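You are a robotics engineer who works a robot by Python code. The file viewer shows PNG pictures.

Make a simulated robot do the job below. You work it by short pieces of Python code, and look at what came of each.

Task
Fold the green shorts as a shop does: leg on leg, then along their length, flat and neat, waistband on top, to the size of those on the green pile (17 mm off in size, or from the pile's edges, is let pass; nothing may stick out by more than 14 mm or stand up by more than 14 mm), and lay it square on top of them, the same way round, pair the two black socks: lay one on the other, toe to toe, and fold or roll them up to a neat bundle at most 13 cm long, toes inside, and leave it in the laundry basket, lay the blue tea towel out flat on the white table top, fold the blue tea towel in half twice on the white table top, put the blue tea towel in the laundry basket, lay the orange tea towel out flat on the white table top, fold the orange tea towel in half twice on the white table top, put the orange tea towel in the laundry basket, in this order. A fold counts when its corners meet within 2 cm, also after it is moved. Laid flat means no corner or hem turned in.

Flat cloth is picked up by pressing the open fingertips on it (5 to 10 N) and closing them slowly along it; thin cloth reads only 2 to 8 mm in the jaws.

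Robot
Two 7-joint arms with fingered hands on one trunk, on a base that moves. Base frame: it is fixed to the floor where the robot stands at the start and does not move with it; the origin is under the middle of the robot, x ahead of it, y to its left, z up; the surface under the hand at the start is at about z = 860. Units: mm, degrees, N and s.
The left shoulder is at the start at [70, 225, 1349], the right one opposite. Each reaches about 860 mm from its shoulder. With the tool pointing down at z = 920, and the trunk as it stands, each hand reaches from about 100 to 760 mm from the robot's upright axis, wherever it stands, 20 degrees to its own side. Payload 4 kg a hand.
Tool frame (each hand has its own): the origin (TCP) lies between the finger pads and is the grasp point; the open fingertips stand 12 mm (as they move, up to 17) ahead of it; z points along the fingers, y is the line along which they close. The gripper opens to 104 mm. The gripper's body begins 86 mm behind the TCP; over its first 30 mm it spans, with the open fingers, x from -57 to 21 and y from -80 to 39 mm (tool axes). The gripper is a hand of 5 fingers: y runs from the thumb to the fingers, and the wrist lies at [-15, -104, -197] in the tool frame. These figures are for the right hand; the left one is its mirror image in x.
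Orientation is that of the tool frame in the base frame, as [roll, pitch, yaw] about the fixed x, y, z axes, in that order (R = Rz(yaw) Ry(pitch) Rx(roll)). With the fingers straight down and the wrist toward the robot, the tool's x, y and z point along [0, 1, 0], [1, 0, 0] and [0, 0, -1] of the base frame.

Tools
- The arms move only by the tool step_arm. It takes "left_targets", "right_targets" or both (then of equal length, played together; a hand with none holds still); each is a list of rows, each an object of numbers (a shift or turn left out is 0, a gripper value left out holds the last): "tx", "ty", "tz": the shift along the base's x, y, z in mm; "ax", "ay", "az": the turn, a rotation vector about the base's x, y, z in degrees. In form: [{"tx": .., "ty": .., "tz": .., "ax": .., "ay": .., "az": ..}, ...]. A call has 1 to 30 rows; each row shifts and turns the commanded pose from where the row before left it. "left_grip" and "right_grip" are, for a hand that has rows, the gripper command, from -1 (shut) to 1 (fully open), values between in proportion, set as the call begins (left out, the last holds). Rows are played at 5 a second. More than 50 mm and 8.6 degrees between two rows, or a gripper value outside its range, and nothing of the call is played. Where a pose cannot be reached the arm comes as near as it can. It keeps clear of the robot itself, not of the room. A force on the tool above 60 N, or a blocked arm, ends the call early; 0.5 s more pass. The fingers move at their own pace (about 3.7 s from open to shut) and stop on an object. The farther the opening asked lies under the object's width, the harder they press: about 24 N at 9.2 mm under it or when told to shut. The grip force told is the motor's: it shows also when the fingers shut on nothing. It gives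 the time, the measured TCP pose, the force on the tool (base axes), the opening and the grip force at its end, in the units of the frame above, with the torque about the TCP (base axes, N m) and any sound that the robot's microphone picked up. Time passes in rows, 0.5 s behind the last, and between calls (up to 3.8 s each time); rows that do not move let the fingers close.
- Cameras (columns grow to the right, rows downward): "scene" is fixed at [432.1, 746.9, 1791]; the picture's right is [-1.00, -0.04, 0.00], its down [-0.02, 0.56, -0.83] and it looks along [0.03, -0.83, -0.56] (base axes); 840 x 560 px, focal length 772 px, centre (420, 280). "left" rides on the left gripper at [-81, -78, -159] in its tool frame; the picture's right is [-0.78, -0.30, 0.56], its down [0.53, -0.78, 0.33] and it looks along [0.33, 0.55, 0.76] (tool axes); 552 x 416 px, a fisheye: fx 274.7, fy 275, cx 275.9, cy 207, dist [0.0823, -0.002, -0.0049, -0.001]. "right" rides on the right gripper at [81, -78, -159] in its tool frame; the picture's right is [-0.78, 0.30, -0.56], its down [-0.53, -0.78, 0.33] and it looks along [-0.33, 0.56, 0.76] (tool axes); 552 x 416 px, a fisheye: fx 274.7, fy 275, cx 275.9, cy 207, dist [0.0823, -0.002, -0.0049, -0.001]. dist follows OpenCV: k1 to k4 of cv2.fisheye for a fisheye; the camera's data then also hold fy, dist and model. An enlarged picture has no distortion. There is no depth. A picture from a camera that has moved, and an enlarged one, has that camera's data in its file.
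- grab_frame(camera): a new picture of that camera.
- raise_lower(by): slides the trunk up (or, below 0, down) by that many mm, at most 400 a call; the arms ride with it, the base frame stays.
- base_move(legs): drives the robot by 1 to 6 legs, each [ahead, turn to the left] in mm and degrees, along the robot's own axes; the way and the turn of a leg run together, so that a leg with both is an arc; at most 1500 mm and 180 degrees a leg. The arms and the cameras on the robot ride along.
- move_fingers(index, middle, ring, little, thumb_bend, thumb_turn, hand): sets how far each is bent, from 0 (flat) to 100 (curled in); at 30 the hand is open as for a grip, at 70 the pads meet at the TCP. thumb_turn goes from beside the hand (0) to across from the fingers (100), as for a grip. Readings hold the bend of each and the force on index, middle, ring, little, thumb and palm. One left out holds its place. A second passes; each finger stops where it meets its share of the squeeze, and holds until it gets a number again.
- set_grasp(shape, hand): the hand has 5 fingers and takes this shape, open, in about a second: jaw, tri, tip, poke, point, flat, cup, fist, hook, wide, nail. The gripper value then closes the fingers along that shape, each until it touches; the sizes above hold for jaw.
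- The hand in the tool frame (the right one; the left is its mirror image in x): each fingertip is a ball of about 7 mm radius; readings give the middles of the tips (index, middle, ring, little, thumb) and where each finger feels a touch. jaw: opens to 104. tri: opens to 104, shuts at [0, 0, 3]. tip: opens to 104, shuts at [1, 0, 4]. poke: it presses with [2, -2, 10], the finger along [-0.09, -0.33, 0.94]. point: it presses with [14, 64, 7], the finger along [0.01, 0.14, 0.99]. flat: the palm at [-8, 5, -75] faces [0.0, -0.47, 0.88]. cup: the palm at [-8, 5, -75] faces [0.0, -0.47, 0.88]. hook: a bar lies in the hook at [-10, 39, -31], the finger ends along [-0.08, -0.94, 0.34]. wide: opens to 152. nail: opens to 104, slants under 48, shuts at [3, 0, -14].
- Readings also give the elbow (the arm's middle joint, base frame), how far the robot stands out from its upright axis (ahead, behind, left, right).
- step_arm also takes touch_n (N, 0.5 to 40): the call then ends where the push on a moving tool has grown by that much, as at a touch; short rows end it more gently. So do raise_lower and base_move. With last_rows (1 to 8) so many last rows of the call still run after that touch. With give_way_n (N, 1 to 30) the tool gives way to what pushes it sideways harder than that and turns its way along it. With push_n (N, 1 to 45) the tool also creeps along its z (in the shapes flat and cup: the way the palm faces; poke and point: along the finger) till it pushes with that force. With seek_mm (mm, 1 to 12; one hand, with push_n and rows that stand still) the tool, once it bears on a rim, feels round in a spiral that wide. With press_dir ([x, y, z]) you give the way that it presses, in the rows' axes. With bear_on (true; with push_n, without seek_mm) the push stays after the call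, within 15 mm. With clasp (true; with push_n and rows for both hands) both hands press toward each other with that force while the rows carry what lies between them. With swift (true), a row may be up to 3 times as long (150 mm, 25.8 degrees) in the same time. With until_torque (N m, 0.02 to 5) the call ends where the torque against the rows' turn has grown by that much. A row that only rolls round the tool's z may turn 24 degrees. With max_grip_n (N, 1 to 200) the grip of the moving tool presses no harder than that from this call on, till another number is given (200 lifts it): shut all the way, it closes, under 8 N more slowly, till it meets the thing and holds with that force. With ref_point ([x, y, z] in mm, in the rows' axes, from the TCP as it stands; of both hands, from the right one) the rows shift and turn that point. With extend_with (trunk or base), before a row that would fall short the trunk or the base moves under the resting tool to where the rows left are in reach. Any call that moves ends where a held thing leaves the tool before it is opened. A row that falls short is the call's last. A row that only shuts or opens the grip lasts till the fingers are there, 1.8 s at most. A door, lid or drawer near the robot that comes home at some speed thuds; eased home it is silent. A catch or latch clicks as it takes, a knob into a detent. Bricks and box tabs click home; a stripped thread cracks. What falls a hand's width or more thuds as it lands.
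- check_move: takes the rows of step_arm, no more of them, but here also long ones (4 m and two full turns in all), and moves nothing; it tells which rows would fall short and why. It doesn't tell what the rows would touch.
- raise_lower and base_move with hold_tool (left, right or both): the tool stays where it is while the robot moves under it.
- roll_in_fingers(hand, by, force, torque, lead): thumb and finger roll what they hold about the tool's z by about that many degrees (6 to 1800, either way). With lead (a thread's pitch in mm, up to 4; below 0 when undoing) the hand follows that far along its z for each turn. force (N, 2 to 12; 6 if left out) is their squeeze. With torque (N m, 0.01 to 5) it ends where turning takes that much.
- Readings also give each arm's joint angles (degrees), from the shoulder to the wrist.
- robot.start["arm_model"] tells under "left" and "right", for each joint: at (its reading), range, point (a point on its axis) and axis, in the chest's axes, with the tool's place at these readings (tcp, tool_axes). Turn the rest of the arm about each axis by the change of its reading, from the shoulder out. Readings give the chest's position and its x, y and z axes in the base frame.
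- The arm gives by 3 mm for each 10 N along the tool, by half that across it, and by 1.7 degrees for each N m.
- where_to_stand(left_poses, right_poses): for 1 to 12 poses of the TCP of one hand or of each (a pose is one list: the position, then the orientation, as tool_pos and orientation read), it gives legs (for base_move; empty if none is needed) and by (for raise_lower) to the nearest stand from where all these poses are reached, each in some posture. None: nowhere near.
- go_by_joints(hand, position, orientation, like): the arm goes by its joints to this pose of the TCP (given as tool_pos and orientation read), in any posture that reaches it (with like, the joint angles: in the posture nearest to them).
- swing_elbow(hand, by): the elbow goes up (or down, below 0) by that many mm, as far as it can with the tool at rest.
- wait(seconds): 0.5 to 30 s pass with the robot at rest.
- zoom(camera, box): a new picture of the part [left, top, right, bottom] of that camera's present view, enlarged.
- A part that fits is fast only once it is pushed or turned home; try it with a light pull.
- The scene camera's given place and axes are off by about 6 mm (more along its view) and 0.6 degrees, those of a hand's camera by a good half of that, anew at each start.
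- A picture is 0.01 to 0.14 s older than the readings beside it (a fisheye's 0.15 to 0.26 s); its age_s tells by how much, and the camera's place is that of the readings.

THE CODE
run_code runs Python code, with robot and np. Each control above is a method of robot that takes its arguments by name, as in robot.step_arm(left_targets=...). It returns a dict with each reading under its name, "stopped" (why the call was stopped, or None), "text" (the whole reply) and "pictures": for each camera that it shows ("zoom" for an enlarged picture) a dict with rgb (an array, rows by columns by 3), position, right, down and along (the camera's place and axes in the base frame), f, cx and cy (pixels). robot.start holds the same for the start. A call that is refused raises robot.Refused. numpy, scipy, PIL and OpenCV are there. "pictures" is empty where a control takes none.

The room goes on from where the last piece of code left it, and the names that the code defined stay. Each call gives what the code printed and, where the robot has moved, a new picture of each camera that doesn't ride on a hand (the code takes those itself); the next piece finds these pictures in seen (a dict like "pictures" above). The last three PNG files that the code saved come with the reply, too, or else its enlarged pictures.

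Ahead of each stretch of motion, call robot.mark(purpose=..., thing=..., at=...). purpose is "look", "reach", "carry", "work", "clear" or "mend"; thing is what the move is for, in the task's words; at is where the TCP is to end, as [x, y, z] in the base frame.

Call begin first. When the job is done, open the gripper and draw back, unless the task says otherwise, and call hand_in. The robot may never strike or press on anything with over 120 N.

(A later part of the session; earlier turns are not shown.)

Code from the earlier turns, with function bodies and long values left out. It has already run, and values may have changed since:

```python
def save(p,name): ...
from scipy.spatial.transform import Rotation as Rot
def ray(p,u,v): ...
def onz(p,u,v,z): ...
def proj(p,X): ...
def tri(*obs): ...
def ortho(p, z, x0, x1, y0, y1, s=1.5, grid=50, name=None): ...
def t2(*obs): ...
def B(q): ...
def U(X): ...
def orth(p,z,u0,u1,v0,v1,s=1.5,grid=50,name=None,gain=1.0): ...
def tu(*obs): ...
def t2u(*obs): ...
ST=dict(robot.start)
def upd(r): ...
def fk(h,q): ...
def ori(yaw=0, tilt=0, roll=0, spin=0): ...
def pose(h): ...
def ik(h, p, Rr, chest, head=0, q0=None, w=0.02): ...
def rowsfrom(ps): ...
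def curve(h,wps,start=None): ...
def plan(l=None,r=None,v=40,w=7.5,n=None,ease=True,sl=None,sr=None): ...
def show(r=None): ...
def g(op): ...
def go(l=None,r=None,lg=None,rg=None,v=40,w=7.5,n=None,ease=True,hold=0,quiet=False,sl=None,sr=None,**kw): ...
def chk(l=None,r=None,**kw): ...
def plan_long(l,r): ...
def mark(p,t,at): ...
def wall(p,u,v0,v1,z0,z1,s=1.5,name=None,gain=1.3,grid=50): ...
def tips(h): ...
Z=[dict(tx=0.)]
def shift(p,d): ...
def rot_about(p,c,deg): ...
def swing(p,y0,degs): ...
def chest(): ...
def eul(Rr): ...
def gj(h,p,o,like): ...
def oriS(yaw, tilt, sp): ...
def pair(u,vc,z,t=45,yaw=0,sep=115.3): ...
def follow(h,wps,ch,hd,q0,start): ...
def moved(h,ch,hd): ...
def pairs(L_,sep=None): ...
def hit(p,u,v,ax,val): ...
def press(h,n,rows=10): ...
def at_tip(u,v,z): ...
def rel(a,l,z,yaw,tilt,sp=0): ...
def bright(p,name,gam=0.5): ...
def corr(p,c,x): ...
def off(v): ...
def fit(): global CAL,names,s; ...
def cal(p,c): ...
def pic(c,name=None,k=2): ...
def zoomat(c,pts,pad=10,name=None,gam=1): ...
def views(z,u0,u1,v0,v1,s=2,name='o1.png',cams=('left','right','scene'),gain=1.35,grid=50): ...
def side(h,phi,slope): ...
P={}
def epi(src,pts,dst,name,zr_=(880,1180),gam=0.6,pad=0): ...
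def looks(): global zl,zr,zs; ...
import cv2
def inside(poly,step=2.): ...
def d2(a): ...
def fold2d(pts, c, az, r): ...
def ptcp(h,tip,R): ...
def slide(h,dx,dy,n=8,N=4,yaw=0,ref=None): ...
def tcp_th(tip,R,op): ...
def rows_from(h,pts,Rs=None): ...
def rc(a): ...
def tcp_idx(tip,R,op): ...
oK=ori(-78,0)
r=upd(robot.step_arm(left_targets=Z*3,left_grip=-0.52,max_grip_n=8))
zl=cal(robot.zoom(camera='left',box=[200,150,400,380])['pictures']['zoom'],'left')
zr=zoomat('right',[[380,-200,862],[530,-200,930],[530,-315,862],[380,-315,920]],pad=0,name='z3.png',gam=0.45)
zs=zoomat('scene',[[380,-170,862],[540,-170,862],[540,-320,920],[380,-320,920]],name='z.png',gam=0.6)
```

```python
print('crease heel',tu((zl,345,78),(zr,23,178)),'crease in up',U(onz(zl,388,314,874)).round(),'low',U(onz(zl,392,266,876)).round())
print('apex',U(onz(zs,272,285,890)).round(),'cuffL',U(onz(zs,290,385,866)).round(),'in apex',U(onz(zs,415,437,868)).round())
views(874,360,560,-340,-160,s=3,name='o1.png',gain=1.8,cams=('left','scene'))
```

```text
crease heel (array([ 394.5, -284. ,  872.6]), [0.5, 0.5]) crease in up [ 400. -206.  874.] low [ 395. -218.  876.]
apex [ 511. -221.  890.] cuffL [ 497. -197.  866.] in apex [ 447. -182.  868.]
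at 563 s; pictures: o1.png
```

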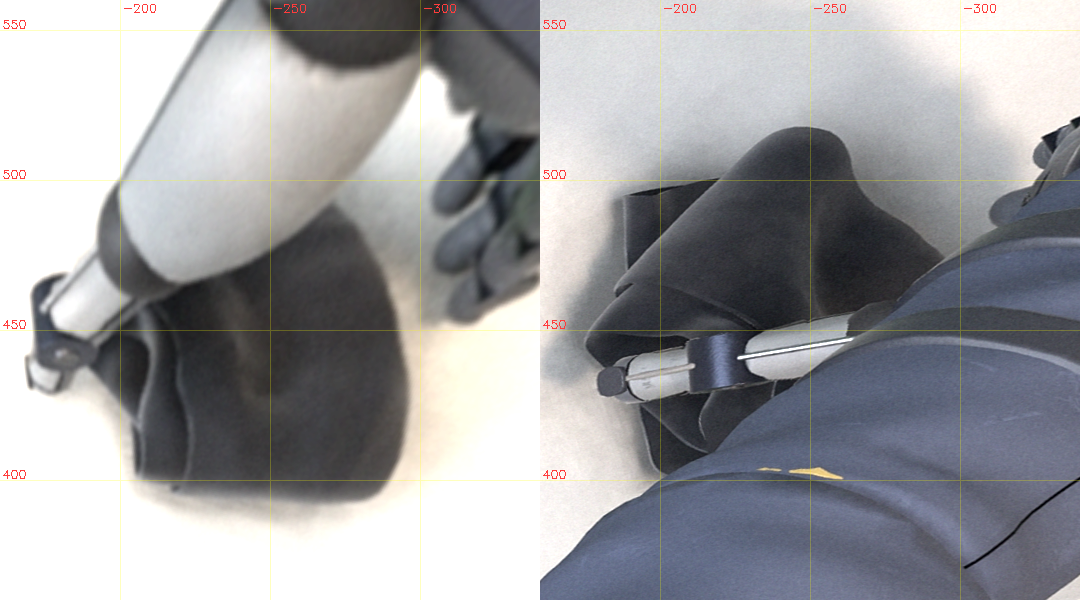

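```python
oK2=ori(4,0)
wl=[([445,-242,925],ori(-72,0)),([450,-243,935],ori(-35,0)),([454,-243,922],ori(0,0)),([454,-243,885],oK2),([454,-243,869],oK2)]
res=chk(wl,None)
if 'every row' in res['text']:
    mark('reach','two black socks',[454,-243,872])
    go(wl,None,lg=134/76-1,v=14,w=7.5,hold=1); print(tips('left'))
    zl=cal(robot.zoom(camera='left',box=[200,150,420,400])['pictures']['zoom'],'left'); bright(zl,'z2.png',0.5)
    zr=zoomat('right',[[370,-200,862],[540,-200,930],[540,-315,862],[370,-315,920]],pad=0,name='z3.png',gam=0.45)
    zs=zoomat('scene',[[370,-170,862],[540,-170,862],[540,-320,920],[370,-320,920]],name='z.png',gam=0.6)
```

```text
every row is in reach
left fingertips at the last pose, as now bent (base frame): [[436.0, -375.0, 871.0], [439.0, -358.0, 870.0], [443.0, -341.0, 873.0], [440.0, -327.0, 891.0], [307.0, -342.0, 871.0]]
left pos [ 453.8 -242.9  869.3] y [1.   0.07 0.  ] z [ 0.  0. -1.] F [ 0.5 -0.2  1.8] open 134.4 grip 0.1 ff [0.0, 0.1, 0.1, 0.1, 0.0, 0.1] q [13, 20, -54, 107, -10, -80, 62] elb [ 174.   21. 1044.]
right pos [ 504.5 -459.8  956.9] y [0.13 0.9  0.42] z [ 0.06  0.42 -0.91] F [0.9 1.2 0.5] open 96.0 grip 0.0 ff [0.0, 0.0, 0.0, 0.0, 0.1, 0.0] q [46, 52, -72, 85, -46, 46, 89] elb [ 238. -778. 1202.]
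t 566.7 base [  16. -296.] -1.1 chest z 1348.4
[[ 528.2 -244.2  876.4]
 [ 527.1 -226.3  875.2]
 [ 527.3 -209.7  877.9]
 [ 521.  -194.8  899.8]
 [ 379.8 -247.5  875.5]]
at 567 s; pictures: scene, z2.png, z3.png, z.png
```

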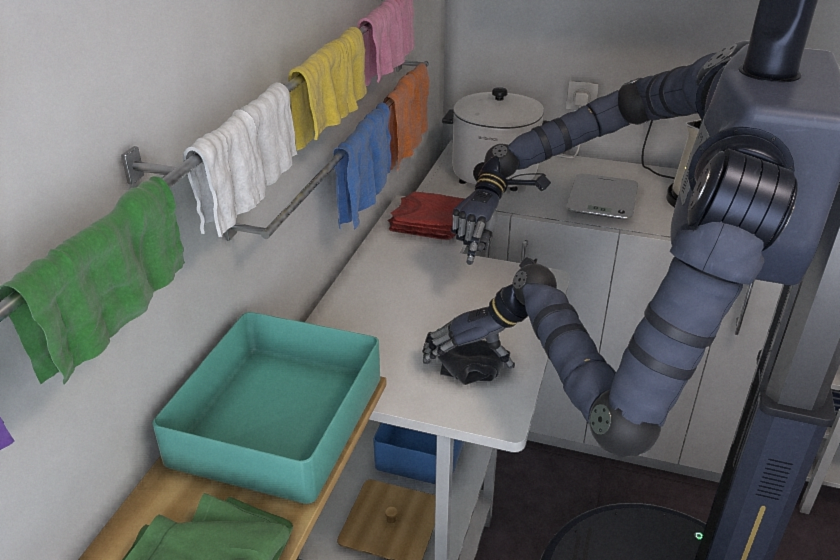

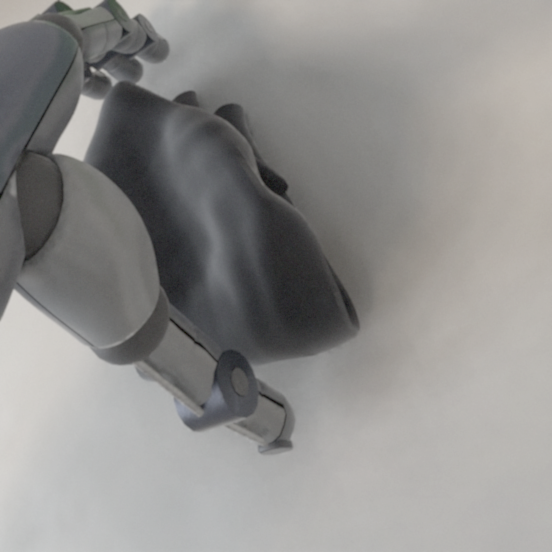

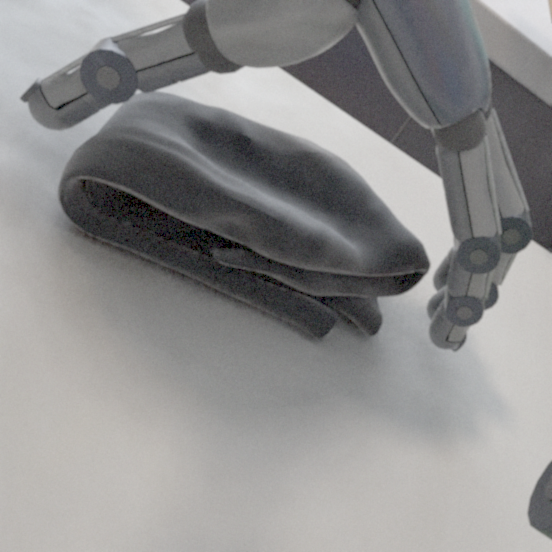

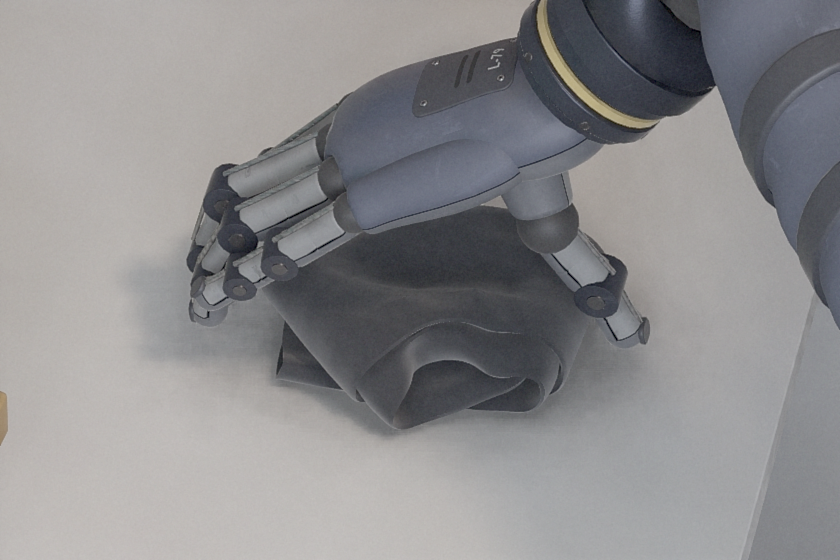

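```python
r=upd(robot.step_arm(left_targets=Z*4,push_n=4)); print(pose('left')[0].round(1),U(ST['left_ft_force']).round(1))
r=upd(robot.step_arm(left_targets=Z*12,left_grip=60/76-1,push_n=4,max_grip_n=14)); show(r); print(tips('left'))
zl=cal(robot.zoom(camera='left',box=[200,150,420,400])['pictures']['zoom'],'left'); bright(zl,'z2.png',0.5)
zr=zoomat('right',[[370,-200,862],[540,-200,930],[540,-315,862],[370,-315,920]],pad=0,name='z3.png',gam=0.45)
zs=zoomat('scene',[[370,-170,862],[540,-170,862],[540,-320,920],[370,-320,920]],name='z.png',gam=0.6)
```

```text
[ 453.9 -243.3  867.4] [0.6 0.4 1.8]
left pos [ 453.9 -243.3  872.1] y [1.   0.07 0.01] z [ 0.01 -0.   -1.  ] F [1.5 0.2 5.6] open 31.4 grip 0.1 ff [3.6, 0.0, 0.0, 0.1, 0.5, 0.0] q [13, 20, -54, 107, -10, -80, 62] elb [ 174.   21. 1044.]
right pos [ 503.9 -459.8  957. ] y [0.13 0.9  0.42] z [ 0.07  0.42 -0.91] F [0.4 0.7 0.9] open 96.0 grip 0.2 ff [0.0, 0.1, 0.0, 0.0, 0.0, 0.0] q [46, 52, -72, 85, -46, 46, 89] elb [ 238. -778. 1202.]
t 571.9 base [  16. -296.] -1.1 chest z 1348.4
[[ 473.2 -248.4  868.4]
 [ 478.4 -231.1  868.3]
 [ 468.5 -213.7  871. ]
 [ 469.8 -199.3  884.2]
 [ 428.3 -246.3  869.2]]
at 572 s; pictures: scene, z2.png, z3.png, z.png
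```

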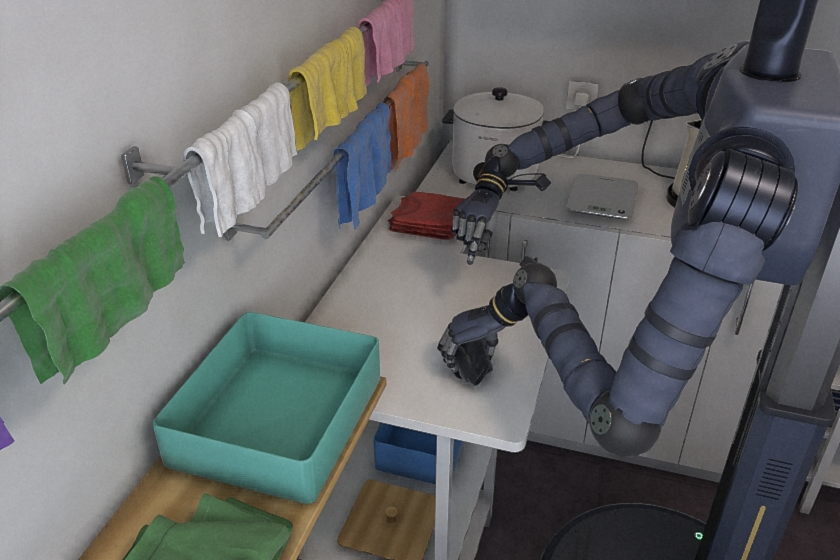

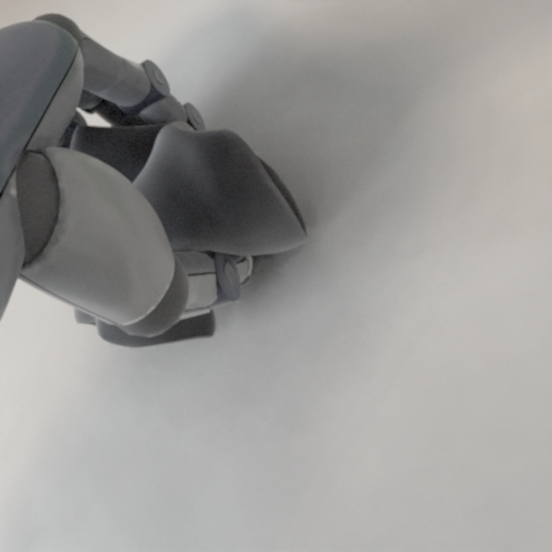

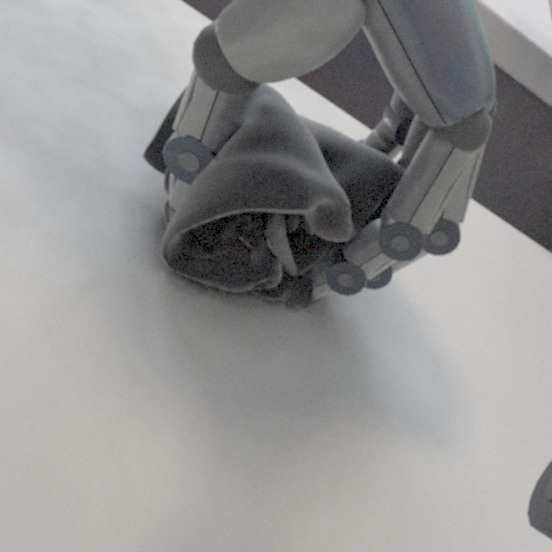

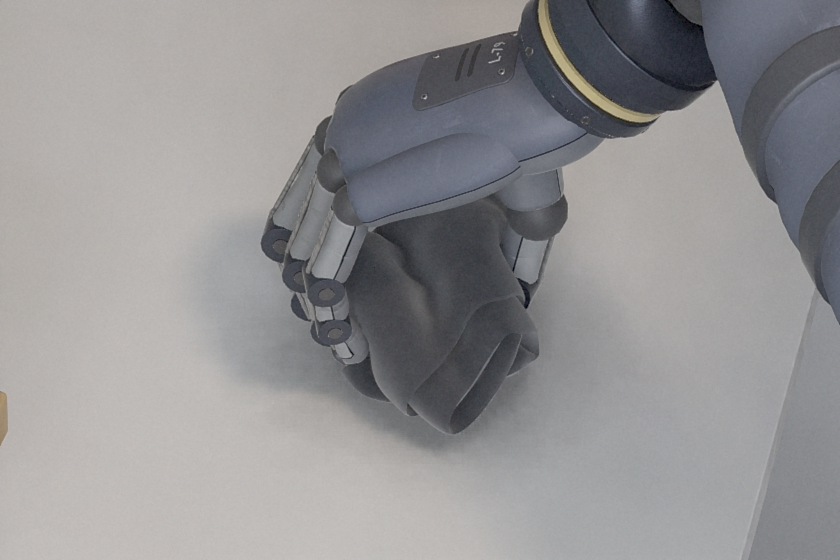

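```python
r=upd(robot.step_arm(left_targets=Z*7,left_grip=-1,push_n=3,max_grip_n=12)); show(r)
mark('carry','two black socks',[665,140,975])
p,R=pose('left')
go([([455,-240,912],oK2)],None,v=9,hold=1); print(tips('left'))
zl=cal(robot.zoom(camera='left',box=[200,150,420,400])['pictures']['zoom'],'left'); bright(zl,'z2.png',0.5)
zr=zoomat('right',[[390,-200,862],[520,-200,970],[520,-315,862],[390,-315,960]],pad=0,name='z3.png',gam=0.45)
zs=zoomat('scene',[[370,-170,862],[540,-170,862],[540,-320,950],[370,-320,950]],name='z.png',gam=0.6)
```

```text
left pos [ 454.1 -243.2  871.9] y [1.   0.07 0.01] z [ 0.01 -0.   -1.  ] F [ 1.2 -0.1  3.9] open 14.6 grip 12.3 ff [1.9, 0.1, 0.0, 0.0, 0.0, 0.0] q [13, 20, -54, 107, -10, -80, 62] elb [ 174.   21. 1044.]
right pos [ 504.  -459.8  956.9] y [0.13 0.9  0.42] z [ 0.06  0.42 -0.91] F [0.5 0.7 0.9] open 96.0 grip 0.0 ff [0.0, 0.0, 0.0, 0.0, 0.0, 0.0] q [46, 52, -72, 85, -46, 46, 89] elb [ 238. -778. 1202.]
t 574.4 base [  16. -296.] -1.1 chest z 1348.4
left pos [ 454.8 -239.7  911.3] y [1.   0.07 0.  ] z [ 0.  0. -1.] F [-0.3 -0.6  0.3] open 13.8 grip 12.0 ff [0.0, 0.0, 0.0, 0.0, 0.1, 0.1] q [15, 20, -52, 113, -8, -86, 59] elb [ 182.   22. 1047.]
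right pos [ 504.3 -459.8  956.7] y [0.13 0.9  0.42] z [ 0.06  0.42 -0.91] F [0.5 0.8 1. ] open 96.0 grip 0.0 ff [0.0, 0.0, 0.1, 0.1, 0.1, 0.1] q [46, 52, -72, 85, -46, 46, 89] elb [ 238. -778. 1202.]
t 576.3 base [  16. -296.] -1.1 chest z 1348.4
[[ 465.3 -245.2  906.8]
 [ 469.2 -227.3  908.4]
 [ 461.9 -211.9  910.6]
 [ 460.8 -195.9  923.6]
 [ 442.9 -241.9  908.7]]
at 576 s; pictures: scene, z2.png, z3.png, z.png
```

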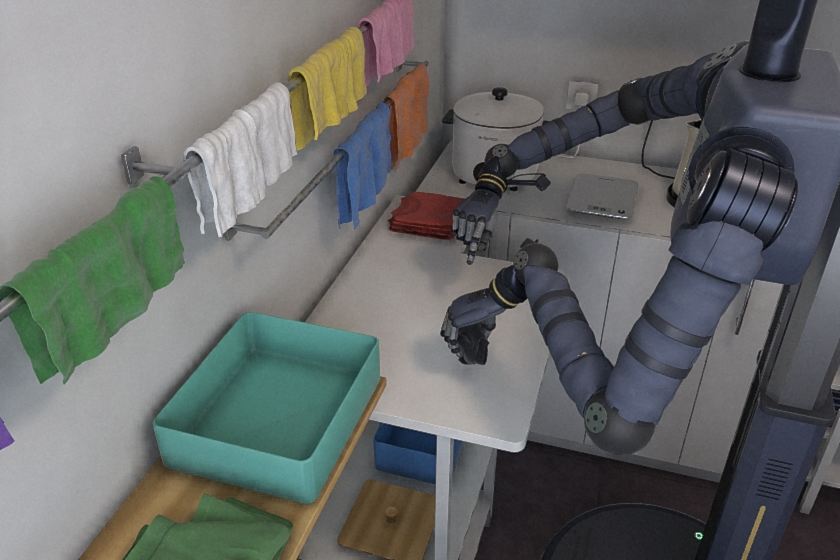

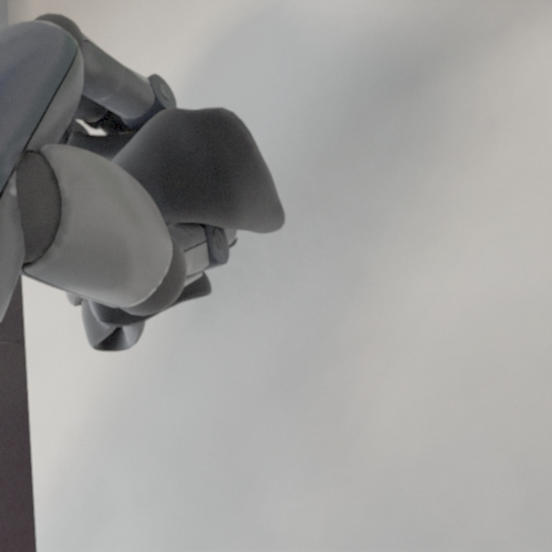

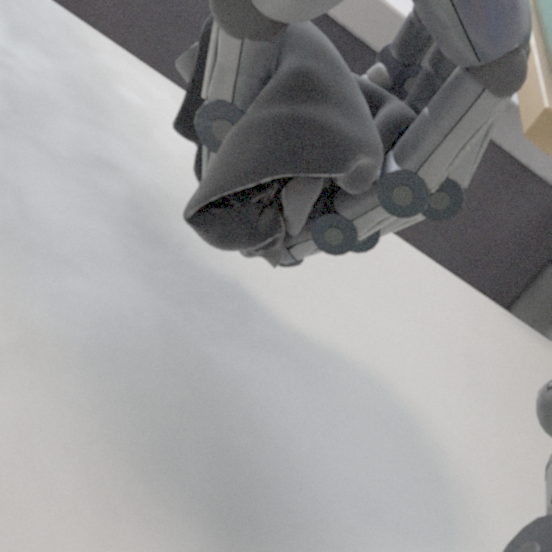

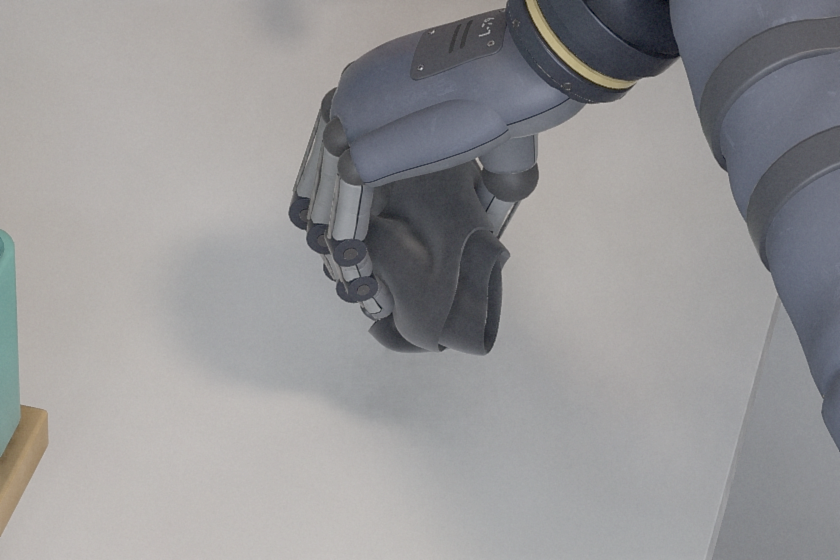

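```python
oB=ori(-4,0)
wl=[([470,-205,1030],ori(2,0)),([540,-75,1095],ori(0,0)),([655,110,1088],oB),([672,134,1030],oB),([672,134,975],oB)]
res=chk(wl,None)
if 'every row' in res['text']:
    go(wl,None,v=32,hold=1); print(tips('left'))
    pic('left','left_now.png')
    zs=zoomat('scene',[[560,-62,1035],[800,-62,1035],[560,215,950],[800,215,950]],name='z.png',gam=0.8)
```

```text
every row is in reach
left fingertips at the last pose, as now bent (base frame): [[690.0, -59.0, 971.0], [701.0, -45.0, 972.0], [700.0, -28.0, 974.0], [706.0, -13.0, 987.0], [671.0, -47.0, 973.0]]
left pos [672.1 134.  974.4] y [ 1.   -0.07  0.  ] z [ 0.  0. -1.] F [ 1.1 -0.2  2. ] open 13.6 grip 12.4 ff [0.0, 0.0, 0.0, 0.0, 0.1, 0.0] q [36, 38, -15, 65, 45, -61, -9] elb [ 261.  122. 1148.]
right pos [ 504.3 -459.8  956.7] y [0.13 0.9  0.42] z [ 0.06  0.42 -0.91] F [0.5 1.  1.3] open 96.0 grip 0.1 ff [0.0, 0.1, 0.0, 0.0, 0.1, 0.0] q [46, 52, -72, 85, -46, 46, 89] elb [ 238. -778. 1202.]
t 581.2 base [  16. -296.] -1.1 chest z 1348.6
[[681.8 127.1 969.9]
 [688.1 144.2 971.4]
 [683.1 160.5 973.8]
 [684.3 176.5 986.9]
 [660.1 133.3 972.8]]
at 582 s; pictures: scene, left_now.png, z.png
```

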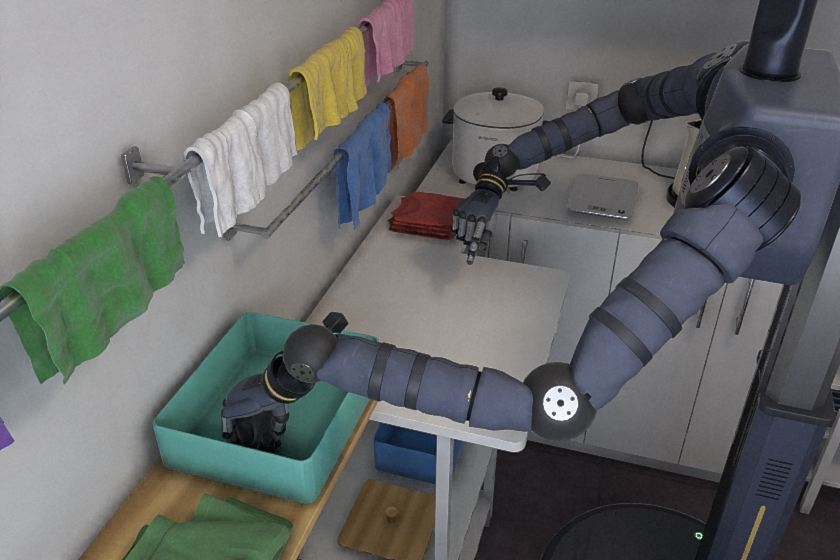

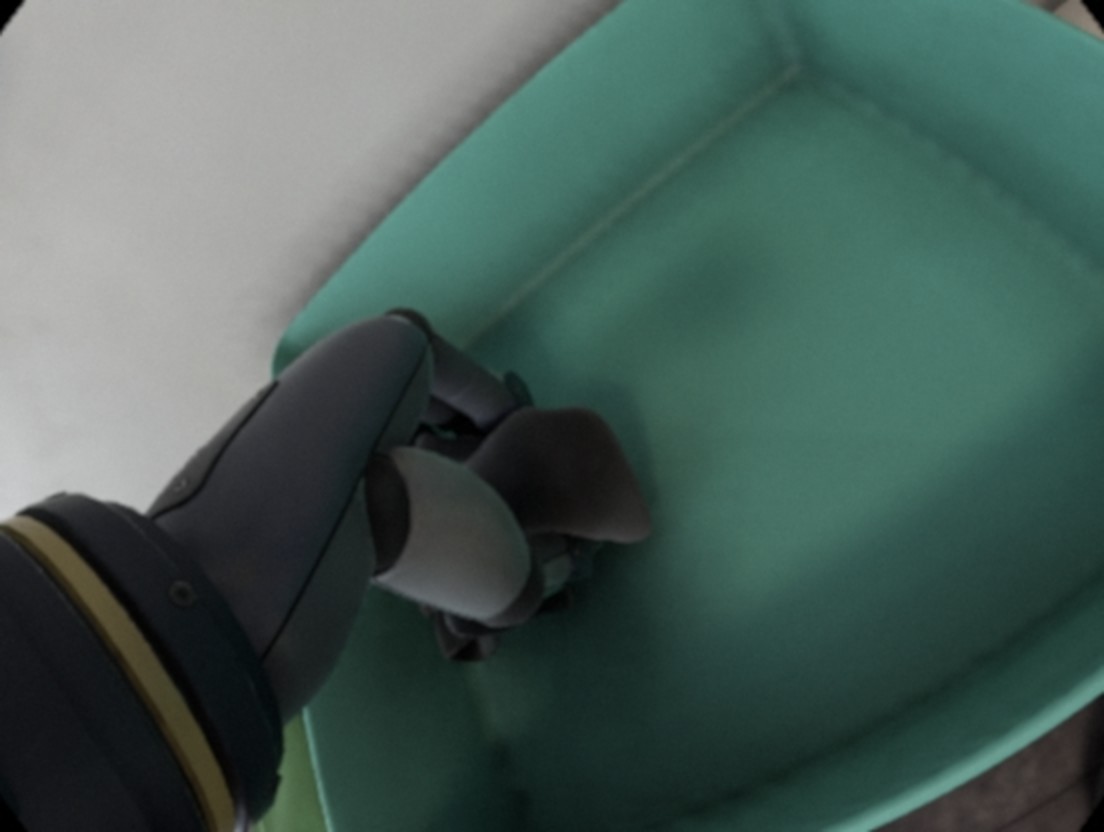

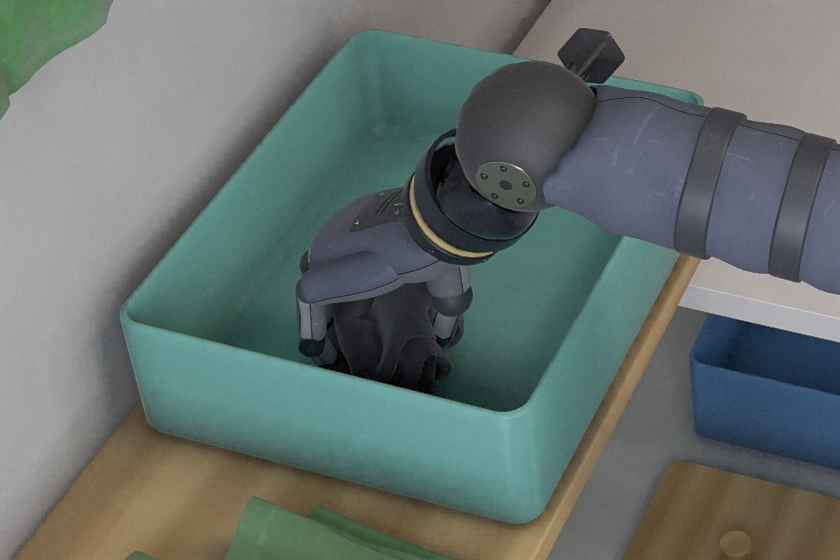

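```python
P['left']=pic('left')
print('floor corner',tu((P['left'],795/2,66/2),(zs,380,127)))
go([([672,134,968],oB)],None,n=2,quiet=True)
mark('clear','two black socks',[640,100,1110])
go([([672,134,967],oB)],None,lg=122/76-1,n=2,hold=15,quiet=True); show(); print(tips('left'))
zl=cal(robot.zoom(camera='left',box=[200,150,420,400])['pictures']['zoom'],'left'); bright(zl,'z2.png',0.5)
zs=zoomat('scene',[[600,60,1035],[760,60,1035],[600,215,950],[760,215,950]],name='z.png',gam=0.6)
```

```text
floor corner (array([788. , -54.5, 962.2]), [1.4, 1.4])
left pos [672.5 134.  967.1] y [ 1.   -0.07  0.  ] z [ 0.   -0.01 -1.  ] F [ 0.3 -1.4  0.5] open 122.6 grip 0.1 ff [0.0, 0.0, 0.0, 0.0, 0.1, 0.1] q [36, 38, -15, 64, 46, -60, -10] elb [ 261.  120. 1146.]
right pos [ 504.3 -459.7  956.8] y [0.13 0.9  0.42] z [ 0.06  0.42 -0.91] F [0.4 1.1 1.4] open 96.0 grip 0.1 ff [0.0, 0.0, 0.0, 0.1, 0.0, 0.0] q [46, 52, -72, 85, -46, 46, 89] elb [ 238. -778. 1202.]
t 587.0 base [  16. -296.] -1.1 chest z 1348.6
[[739.7 123.4 970.1]
 [740.7 140.1 968.3]
 [742.9 155.6 972.8]
 [739.6 172.2 991. ]
 [604.6 139.  970. ]]
at 587 s; pictures: scene, z2.png, z.png
```

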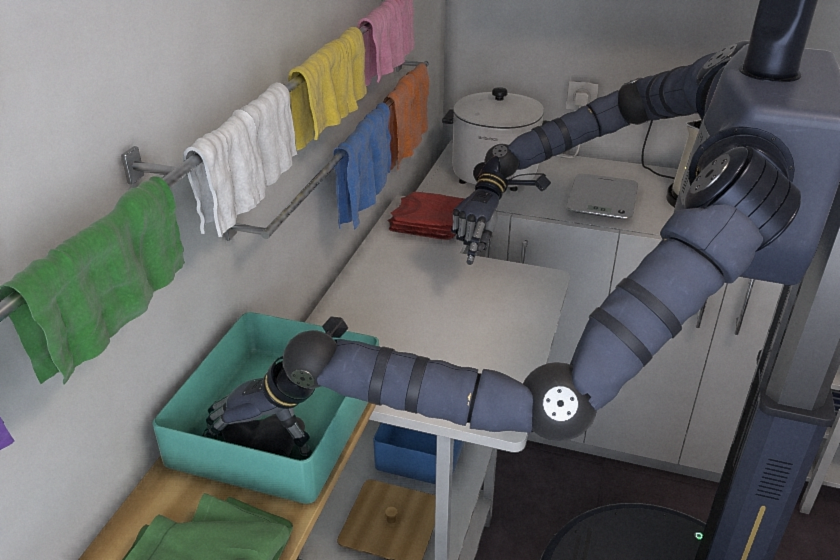

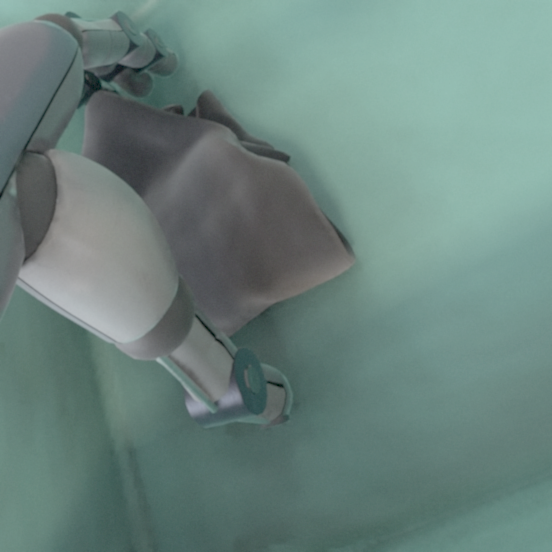

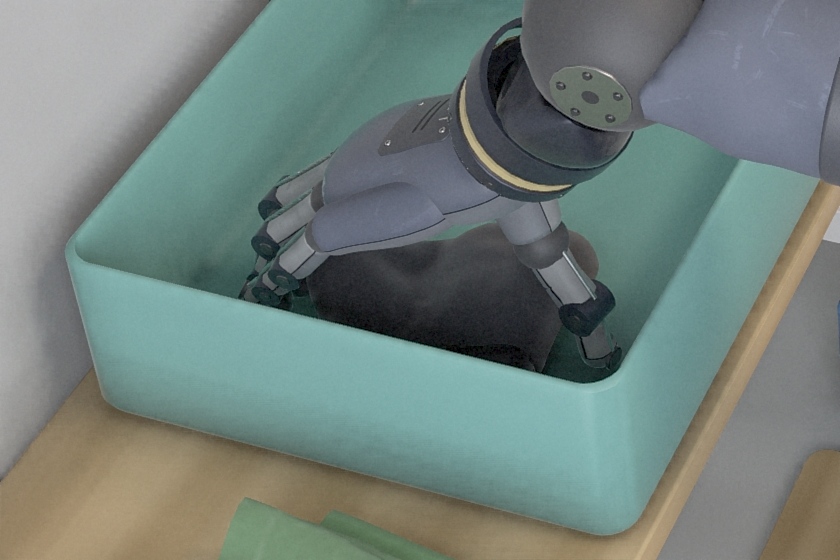

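```python
go([([672,134,1010],oB),([655,150,1070],ori(-4,-3))],None,v=18,hold=1)
box=[[600,70,970],[745,70,970],[745,210,970],[600,210,970]]
zl=zoomat('left',box,pad=0,name='z2.png',gam=0.5)
zs=zoomat('scene',[[600,60,1035],[760,60,1035],[600,215,950],[760,215,950]],name='z.png',gam=0.5)
views(970,570,780,20,220,s=3,name='o1.png',gain=1.8,cams=('left','scene'))
```

```text
left pos [ 655.3  149.1 1070.4] y [ 1.   -0.07 -0.05] z [-0.05  0.   -1.  ] F [ 0.7 -0.7 -0.4] open 122.6 grip 0.1 ff [0.0, 0.1, 0.0, 0.1, 0.0, 0.1] q [41, 44, -14, 73, 48, -76, -6] elb [ 266.  148. 1181.]
right pos [ 504.3 -459.7  956.7] y [0.13 0.9  0.42] z [ 0.06  0.42 -0.91] F [0.5 1.1 1.4] open 96.0 grip 0.0 ff [0.0, 0.0, 0.1, 0.0, 0.0, 0.0] q [46, 52, -72, 85, -46, 46, 89] elb [ 238. -778. 1202.]
t 589.0 base [  16. -296.] -1.1 chest z 1348.6
at 589 s; pictures: scene, z2.png, z.png, o1.png
```

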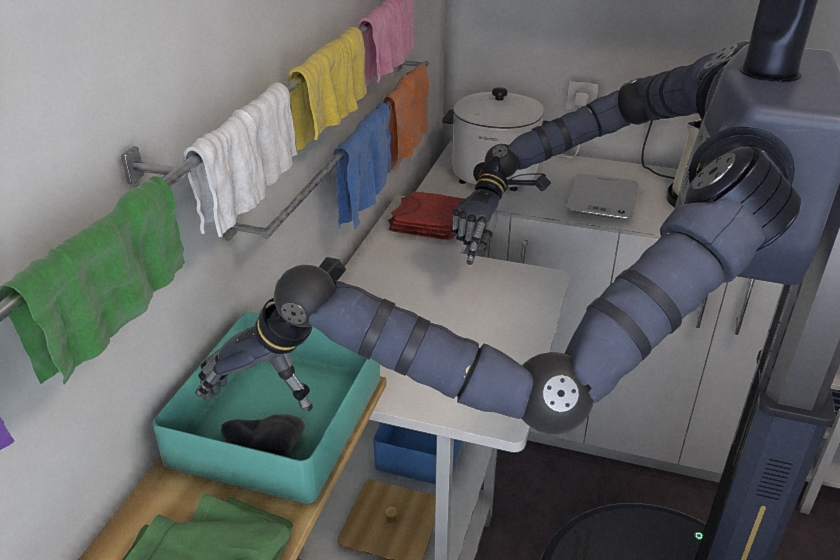

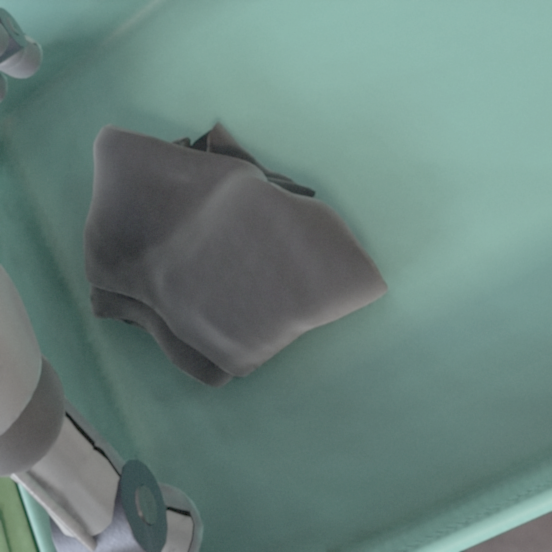

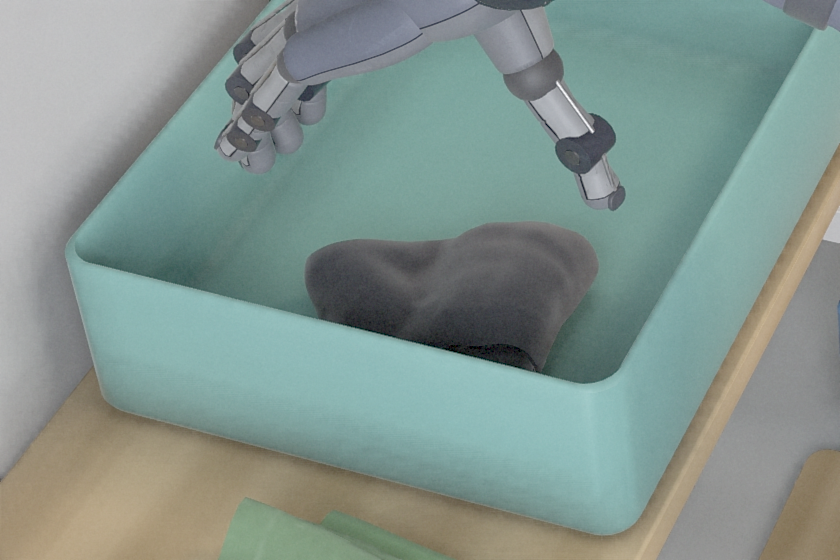

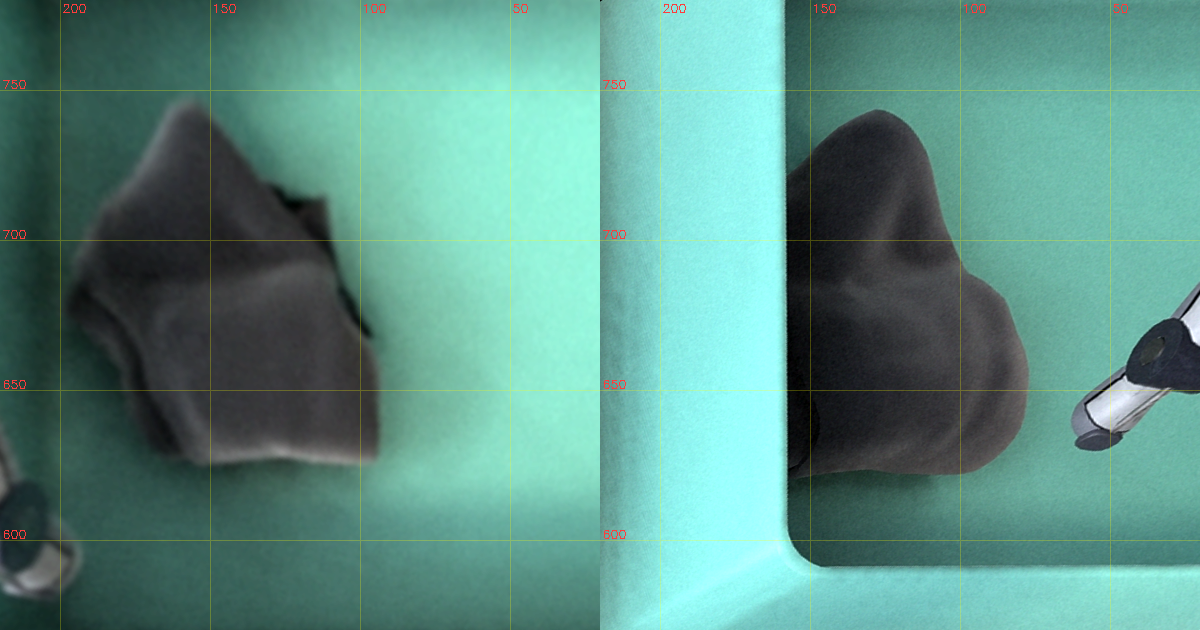

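```python
pts={}
a=tu((zl,103,127),(zs,306,272)); print(a); pts['apex']=a[0]
a=tu((zl,387,290),(zs,597,265)); print(a); pts['crease heel']=a[0]
pts['crease in up']=U(onz(zl,218,386,970)).round(1); pts['crease in low']=U(onz(zl,243,376,972)).round(1)
pts['in apex']=U(onz(zl,93,315,965)).round(1); pts['cuff lowR']=U(onz(zl,218,123,960)).round(1); pts['spike']=U(onz(zl,315,193,970)).round(1);pts['heel']=U(onz(zl,330,205,975)).round(1)
for k,v in pts.items(): print(k,v)
A=np.array(list(pts.values()))[:,:2]
print(cv2.minAreaRect(A.astype(np.float32)), np.max(np.linalg.norm(A[:,None]-A[None],axis=2)))
for az in range(-20,70,10): t=A@d2(az); print(az,round(t.max()-t.min()),end='; ')
z4=cal(robot.zoom(camera='left',box=[int(v) for v in (lambda uv:[uv[0]-30,uv[1]-30,uv[0]+30,uv[1]+30])(proj(pic('left'),B(np.array([[690,108,968.]])))[0])])['pictures']['zoom'],'left'); bright(z4,'z3.png',0.45)
```

```text
(array([731.3, 149.6, 988.1]), [2.8, 2.8])
(array([624.6,  94.6, 970.6]), [0.7, 0.7])
apex [731.3 149.6 988.1]
crease heel [624.6  94.6 970.6]
crease in up [626.3 164.3 970. ]
crease in low [624.6 153.4 972. ]
in apex [676.9 201.4 965. ]
cuff lowR [718.6 112.8 960. ]
spike [666.8  95.8 970. ]
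heel [658.6  93.5 975. ]
((668.1828002929688, 135.42129516601562), (118.57005310058594, 96.10893249511719), 36.2489013671875) 120.04120126023392
-20 104; -10 106; 0 107; 10 115; 20 119; 30 120; 40 117; 50 115; 60 119;
at 589 s; pictures: z3.png
```

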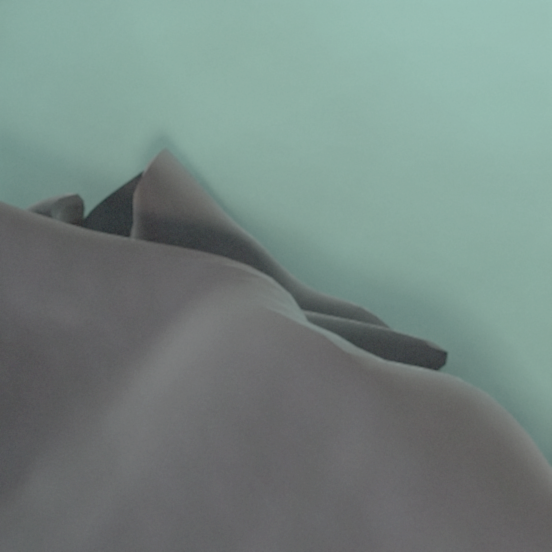

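```python
print(np.round(robot.start['arm_model']['right']['range']),np.round(robot.start['arm_model']['left']['range']))
def rv(a): return Rot.from_euler('y',a,degrees=True).as_matrix()   # +a tips 'up' toward the wall
sL=side('left',42,20); sR=side('right',42,20)
print(rv(90)@np.array([0,0,1.]))
def both(u,vc,z,a,sep=196,phi=42,sl=20): return ([u,vc+sep/2,z],rv(a)@side('left',phi,sl)),([u,vc-sep/2,z],rv(a)@side('right',phi,sl))
seq=[both(728,-493,1052,0),both(640,-470,1075,20),both(560,-420,1160,40),both(530,-360,1235,45),both(620,-335,1240,45),both(600,-335,1190,45),both(470,-335,1030,45),both(345,-335,900,45)]
wl=[([560,-60,1110],ori(-25,20)),([640,-310,1070],side('left',45,30))]+[s[0] for s in seq]
wr=[([560,-560,1010],ori(60,35)),([650,-660,1070],side('right',45,30))]+[s[1] for s in seq]
res=chk(wl,wr)
print((rv(45)@sR).round(2))
```

```text
[[ -66.  170.]
 [ -23.  147.]
 [-147.  147.]
 [   2.  144.]
 [-164.  164.]
 [-115.  115.]
 [-172.  172.]] [[ -66.  170.]
 [ -23.  147.]
 [-147.  147.]
 [   2.  144.]
 [-164.  164.]
 [-115.  115.]
 [-172.  172.]]
[1.00000000e+00 0.00000000e+00 2.22044605e-16]
every row is in reach
left fingertips at the last pose, as now bent (base frame): [[320.0, -286.0, 869.0], [307.0, -280.0, 859.0], [295.0, -269.0, 854.0], [281.0, -250.0, 861.0], [222.0, -352.0, 938.0]]
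right fingertips at the last pose, as now bent (base frame): [[249.0, -559.0, 874.0], [183.0, -540.0, 938.0], [168.0, -541.0, 935.0], [156.0, -543.0, 932.0], [231.0, -550.0, 911.0]]
[[ 0.83  0.53  0.2 ]
 [ 0.25 -0.67  0.7 ]
 [ 0.5  -0.53 -0.69]]
at 589 s; pictures: scene
```

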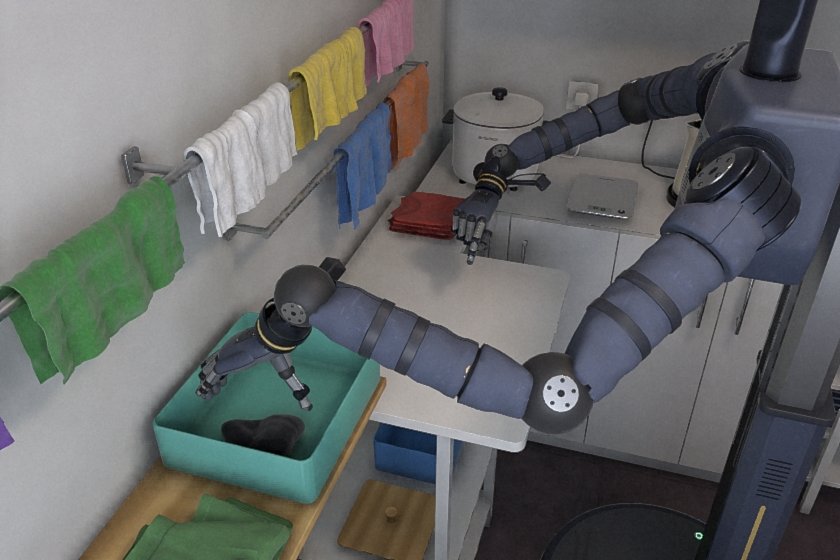

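```python
mark('reach','blue tea towel',[728,-395,1048])
upd(robot.set_grasp(shape='tip',hand='left')); upd(robot.set_grasp(shape='tip',hand='right'))
wl=[([560,-60,1110],ori(-25,20)),([620,-260,1080],side('left',48,35)),([672,-345,1055],sL)]
wr=[([530,-520,985],ori(70,30)),([610,-640,1045],side('right',48,35)),([672,-640,1068],sR)]
res=chk(wl,wr)
if 'every row' in res['text']:
    go(wl,wr,lg=g(36),rg=g(36),v=36,w=7.5,hold=1)
    zl=zoomat('left',[[731,-340,1100],[731,-470,1100],[731,-340,1000],[731,-470,1000],[690,-360,1050]],pad=5,name='z2.png',gam=0.8)
    zr=zoomat('right',[[731,-530,1110],[731,-670,1110],[731,-530,1000],[731,-670,1000],[690,-630,1060]],pad=5,name='z3.png',gam=0.8)
    zs=zoomat('scene',[[731,-350,1200],[731,-680,1200],[731,-350,990],[680,-680,990]],name='z.png',gam=0.8)
```

```text
every row is in reach
left fingertips at the last pose, as now bent (base frame): [[607.0, -487.0, 1054.0], [530.0, -471.0, 1063.0], [521.0, -461.0, 1050.0], [515.0, -452.0, 1043.0], [502.0, -539.0, 1055.0]]
right fingertips at the last pose, as now bent (base frame): [[509.0, -845.0, 1067.0], [433.0, -819.0, 1076.0], [421.0, -823.0, 1064.0], [412.0, -827.0, 1055.0], [446.0, -745.0, 1067.0]]
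left pos [ 671.4 -344.4 1054.4] y [0.75 0.67 0.  ] z [ 0.62 -0.7  -0.35] F [3.  2.7 1.2] open 33.9 grip 0.1 ff [0.0, 0.1, 0.0, 0.0, 0.0, 0.0] q [24, 4, -41, 88, -30, -45, 128] elb [ 239.  -68. 1054.]
right pos [ 672.4 -640.6 1067.6] y [ 0.74 -0.67 -0.  ] z [ 0.63  0.7  -0.34] F [1.4 3.1 4.2] open 35.5 grip 0.0 ff [0.0, 0.1, 0.1, 0.0, 0.0, 0.1] q [20, 52, -29, 89, 27, -14, 106] elb [ 166. -780. 1154.]
t 597.0 base [  16. -296.] -1.1 chest z 1348.2
at 597 s; pictures: scene, z2.png, z3.png, z.png
```

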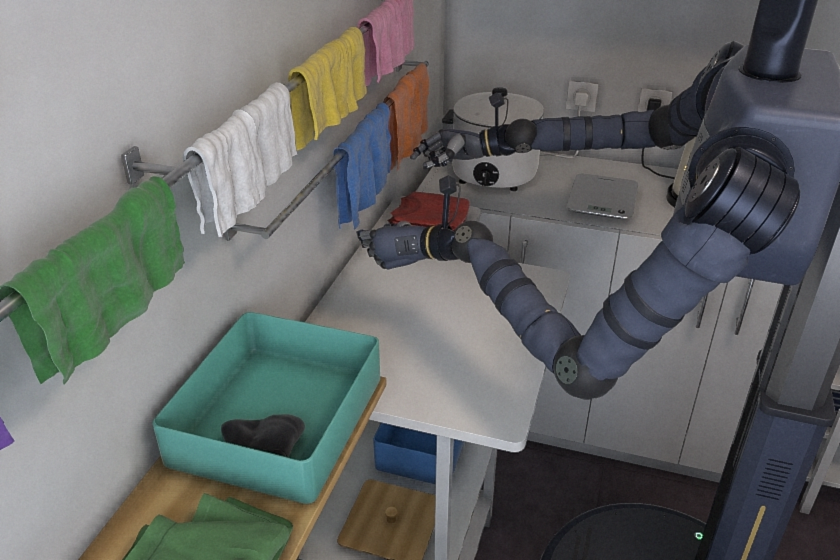

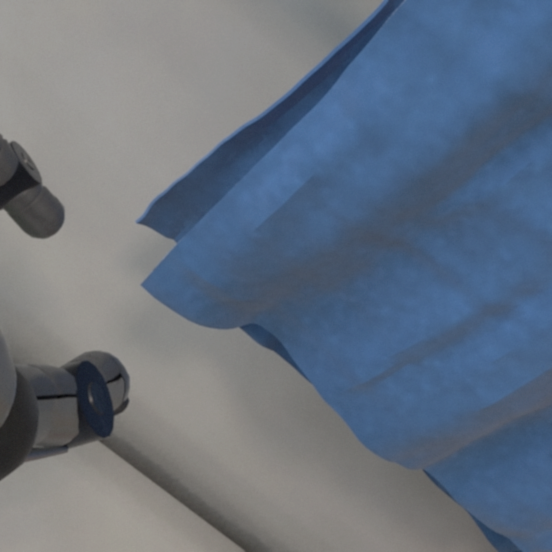

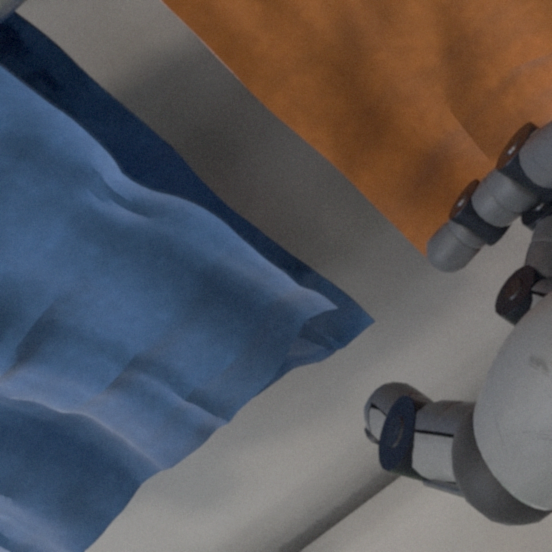

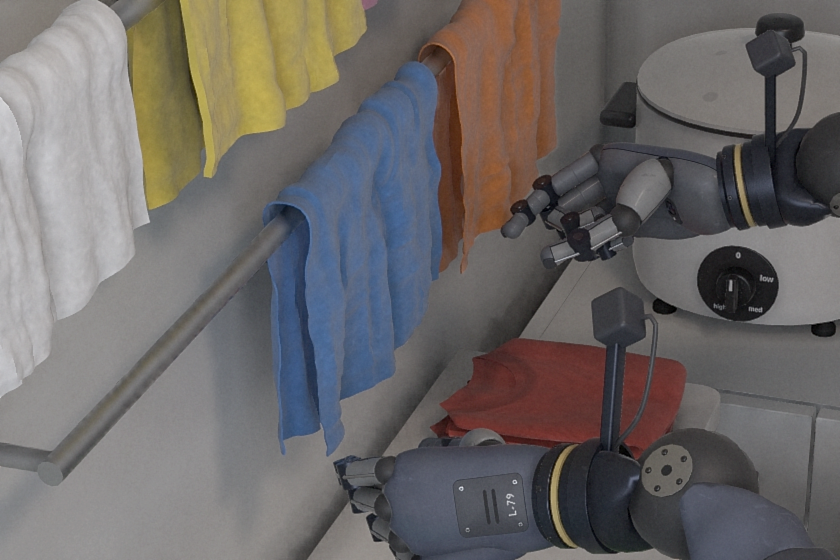

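```python
print('FL',tu((zl,141,285),(zs,329,456)),'BL',tu((zl,137,221),(zs,283,455)))
print('hem L',tu((zl,215,327),(zs,344,432)))
P['left']=pic('left'); P['right']=pic('right')
zl2=zoomat('left',[[731,-560,1100],[731,-650,1100],[731,-560,1010],[731,-650,1010]],pad=5,name='z2.png',gam=0.8)
zr2=zoomat('right',[[731,-570,1090],[731,-620,1090],[731,-570,1020],[731,-620,1020]],pad=5,name='z3.png',gam=0.8)
zs2=zoomat('scene',[[731,-560,1100],[731,-650,1100],[750,-560,1010],[700,-650,1010]],pad=3,name='z.png',gam=0.8)
```

```text
FL (array([ 728.5, -378.9, 1028.2]), [0.4, 0.4]) BL (array([ 755.5, -368.7, 1029.9]), [0.2, 0.2])
hem L (array([ 730.5, -409.2, 1030.3]), [0.9, 0.9])
at 597 s; pictures: z2.png, z3.png, z.png
```

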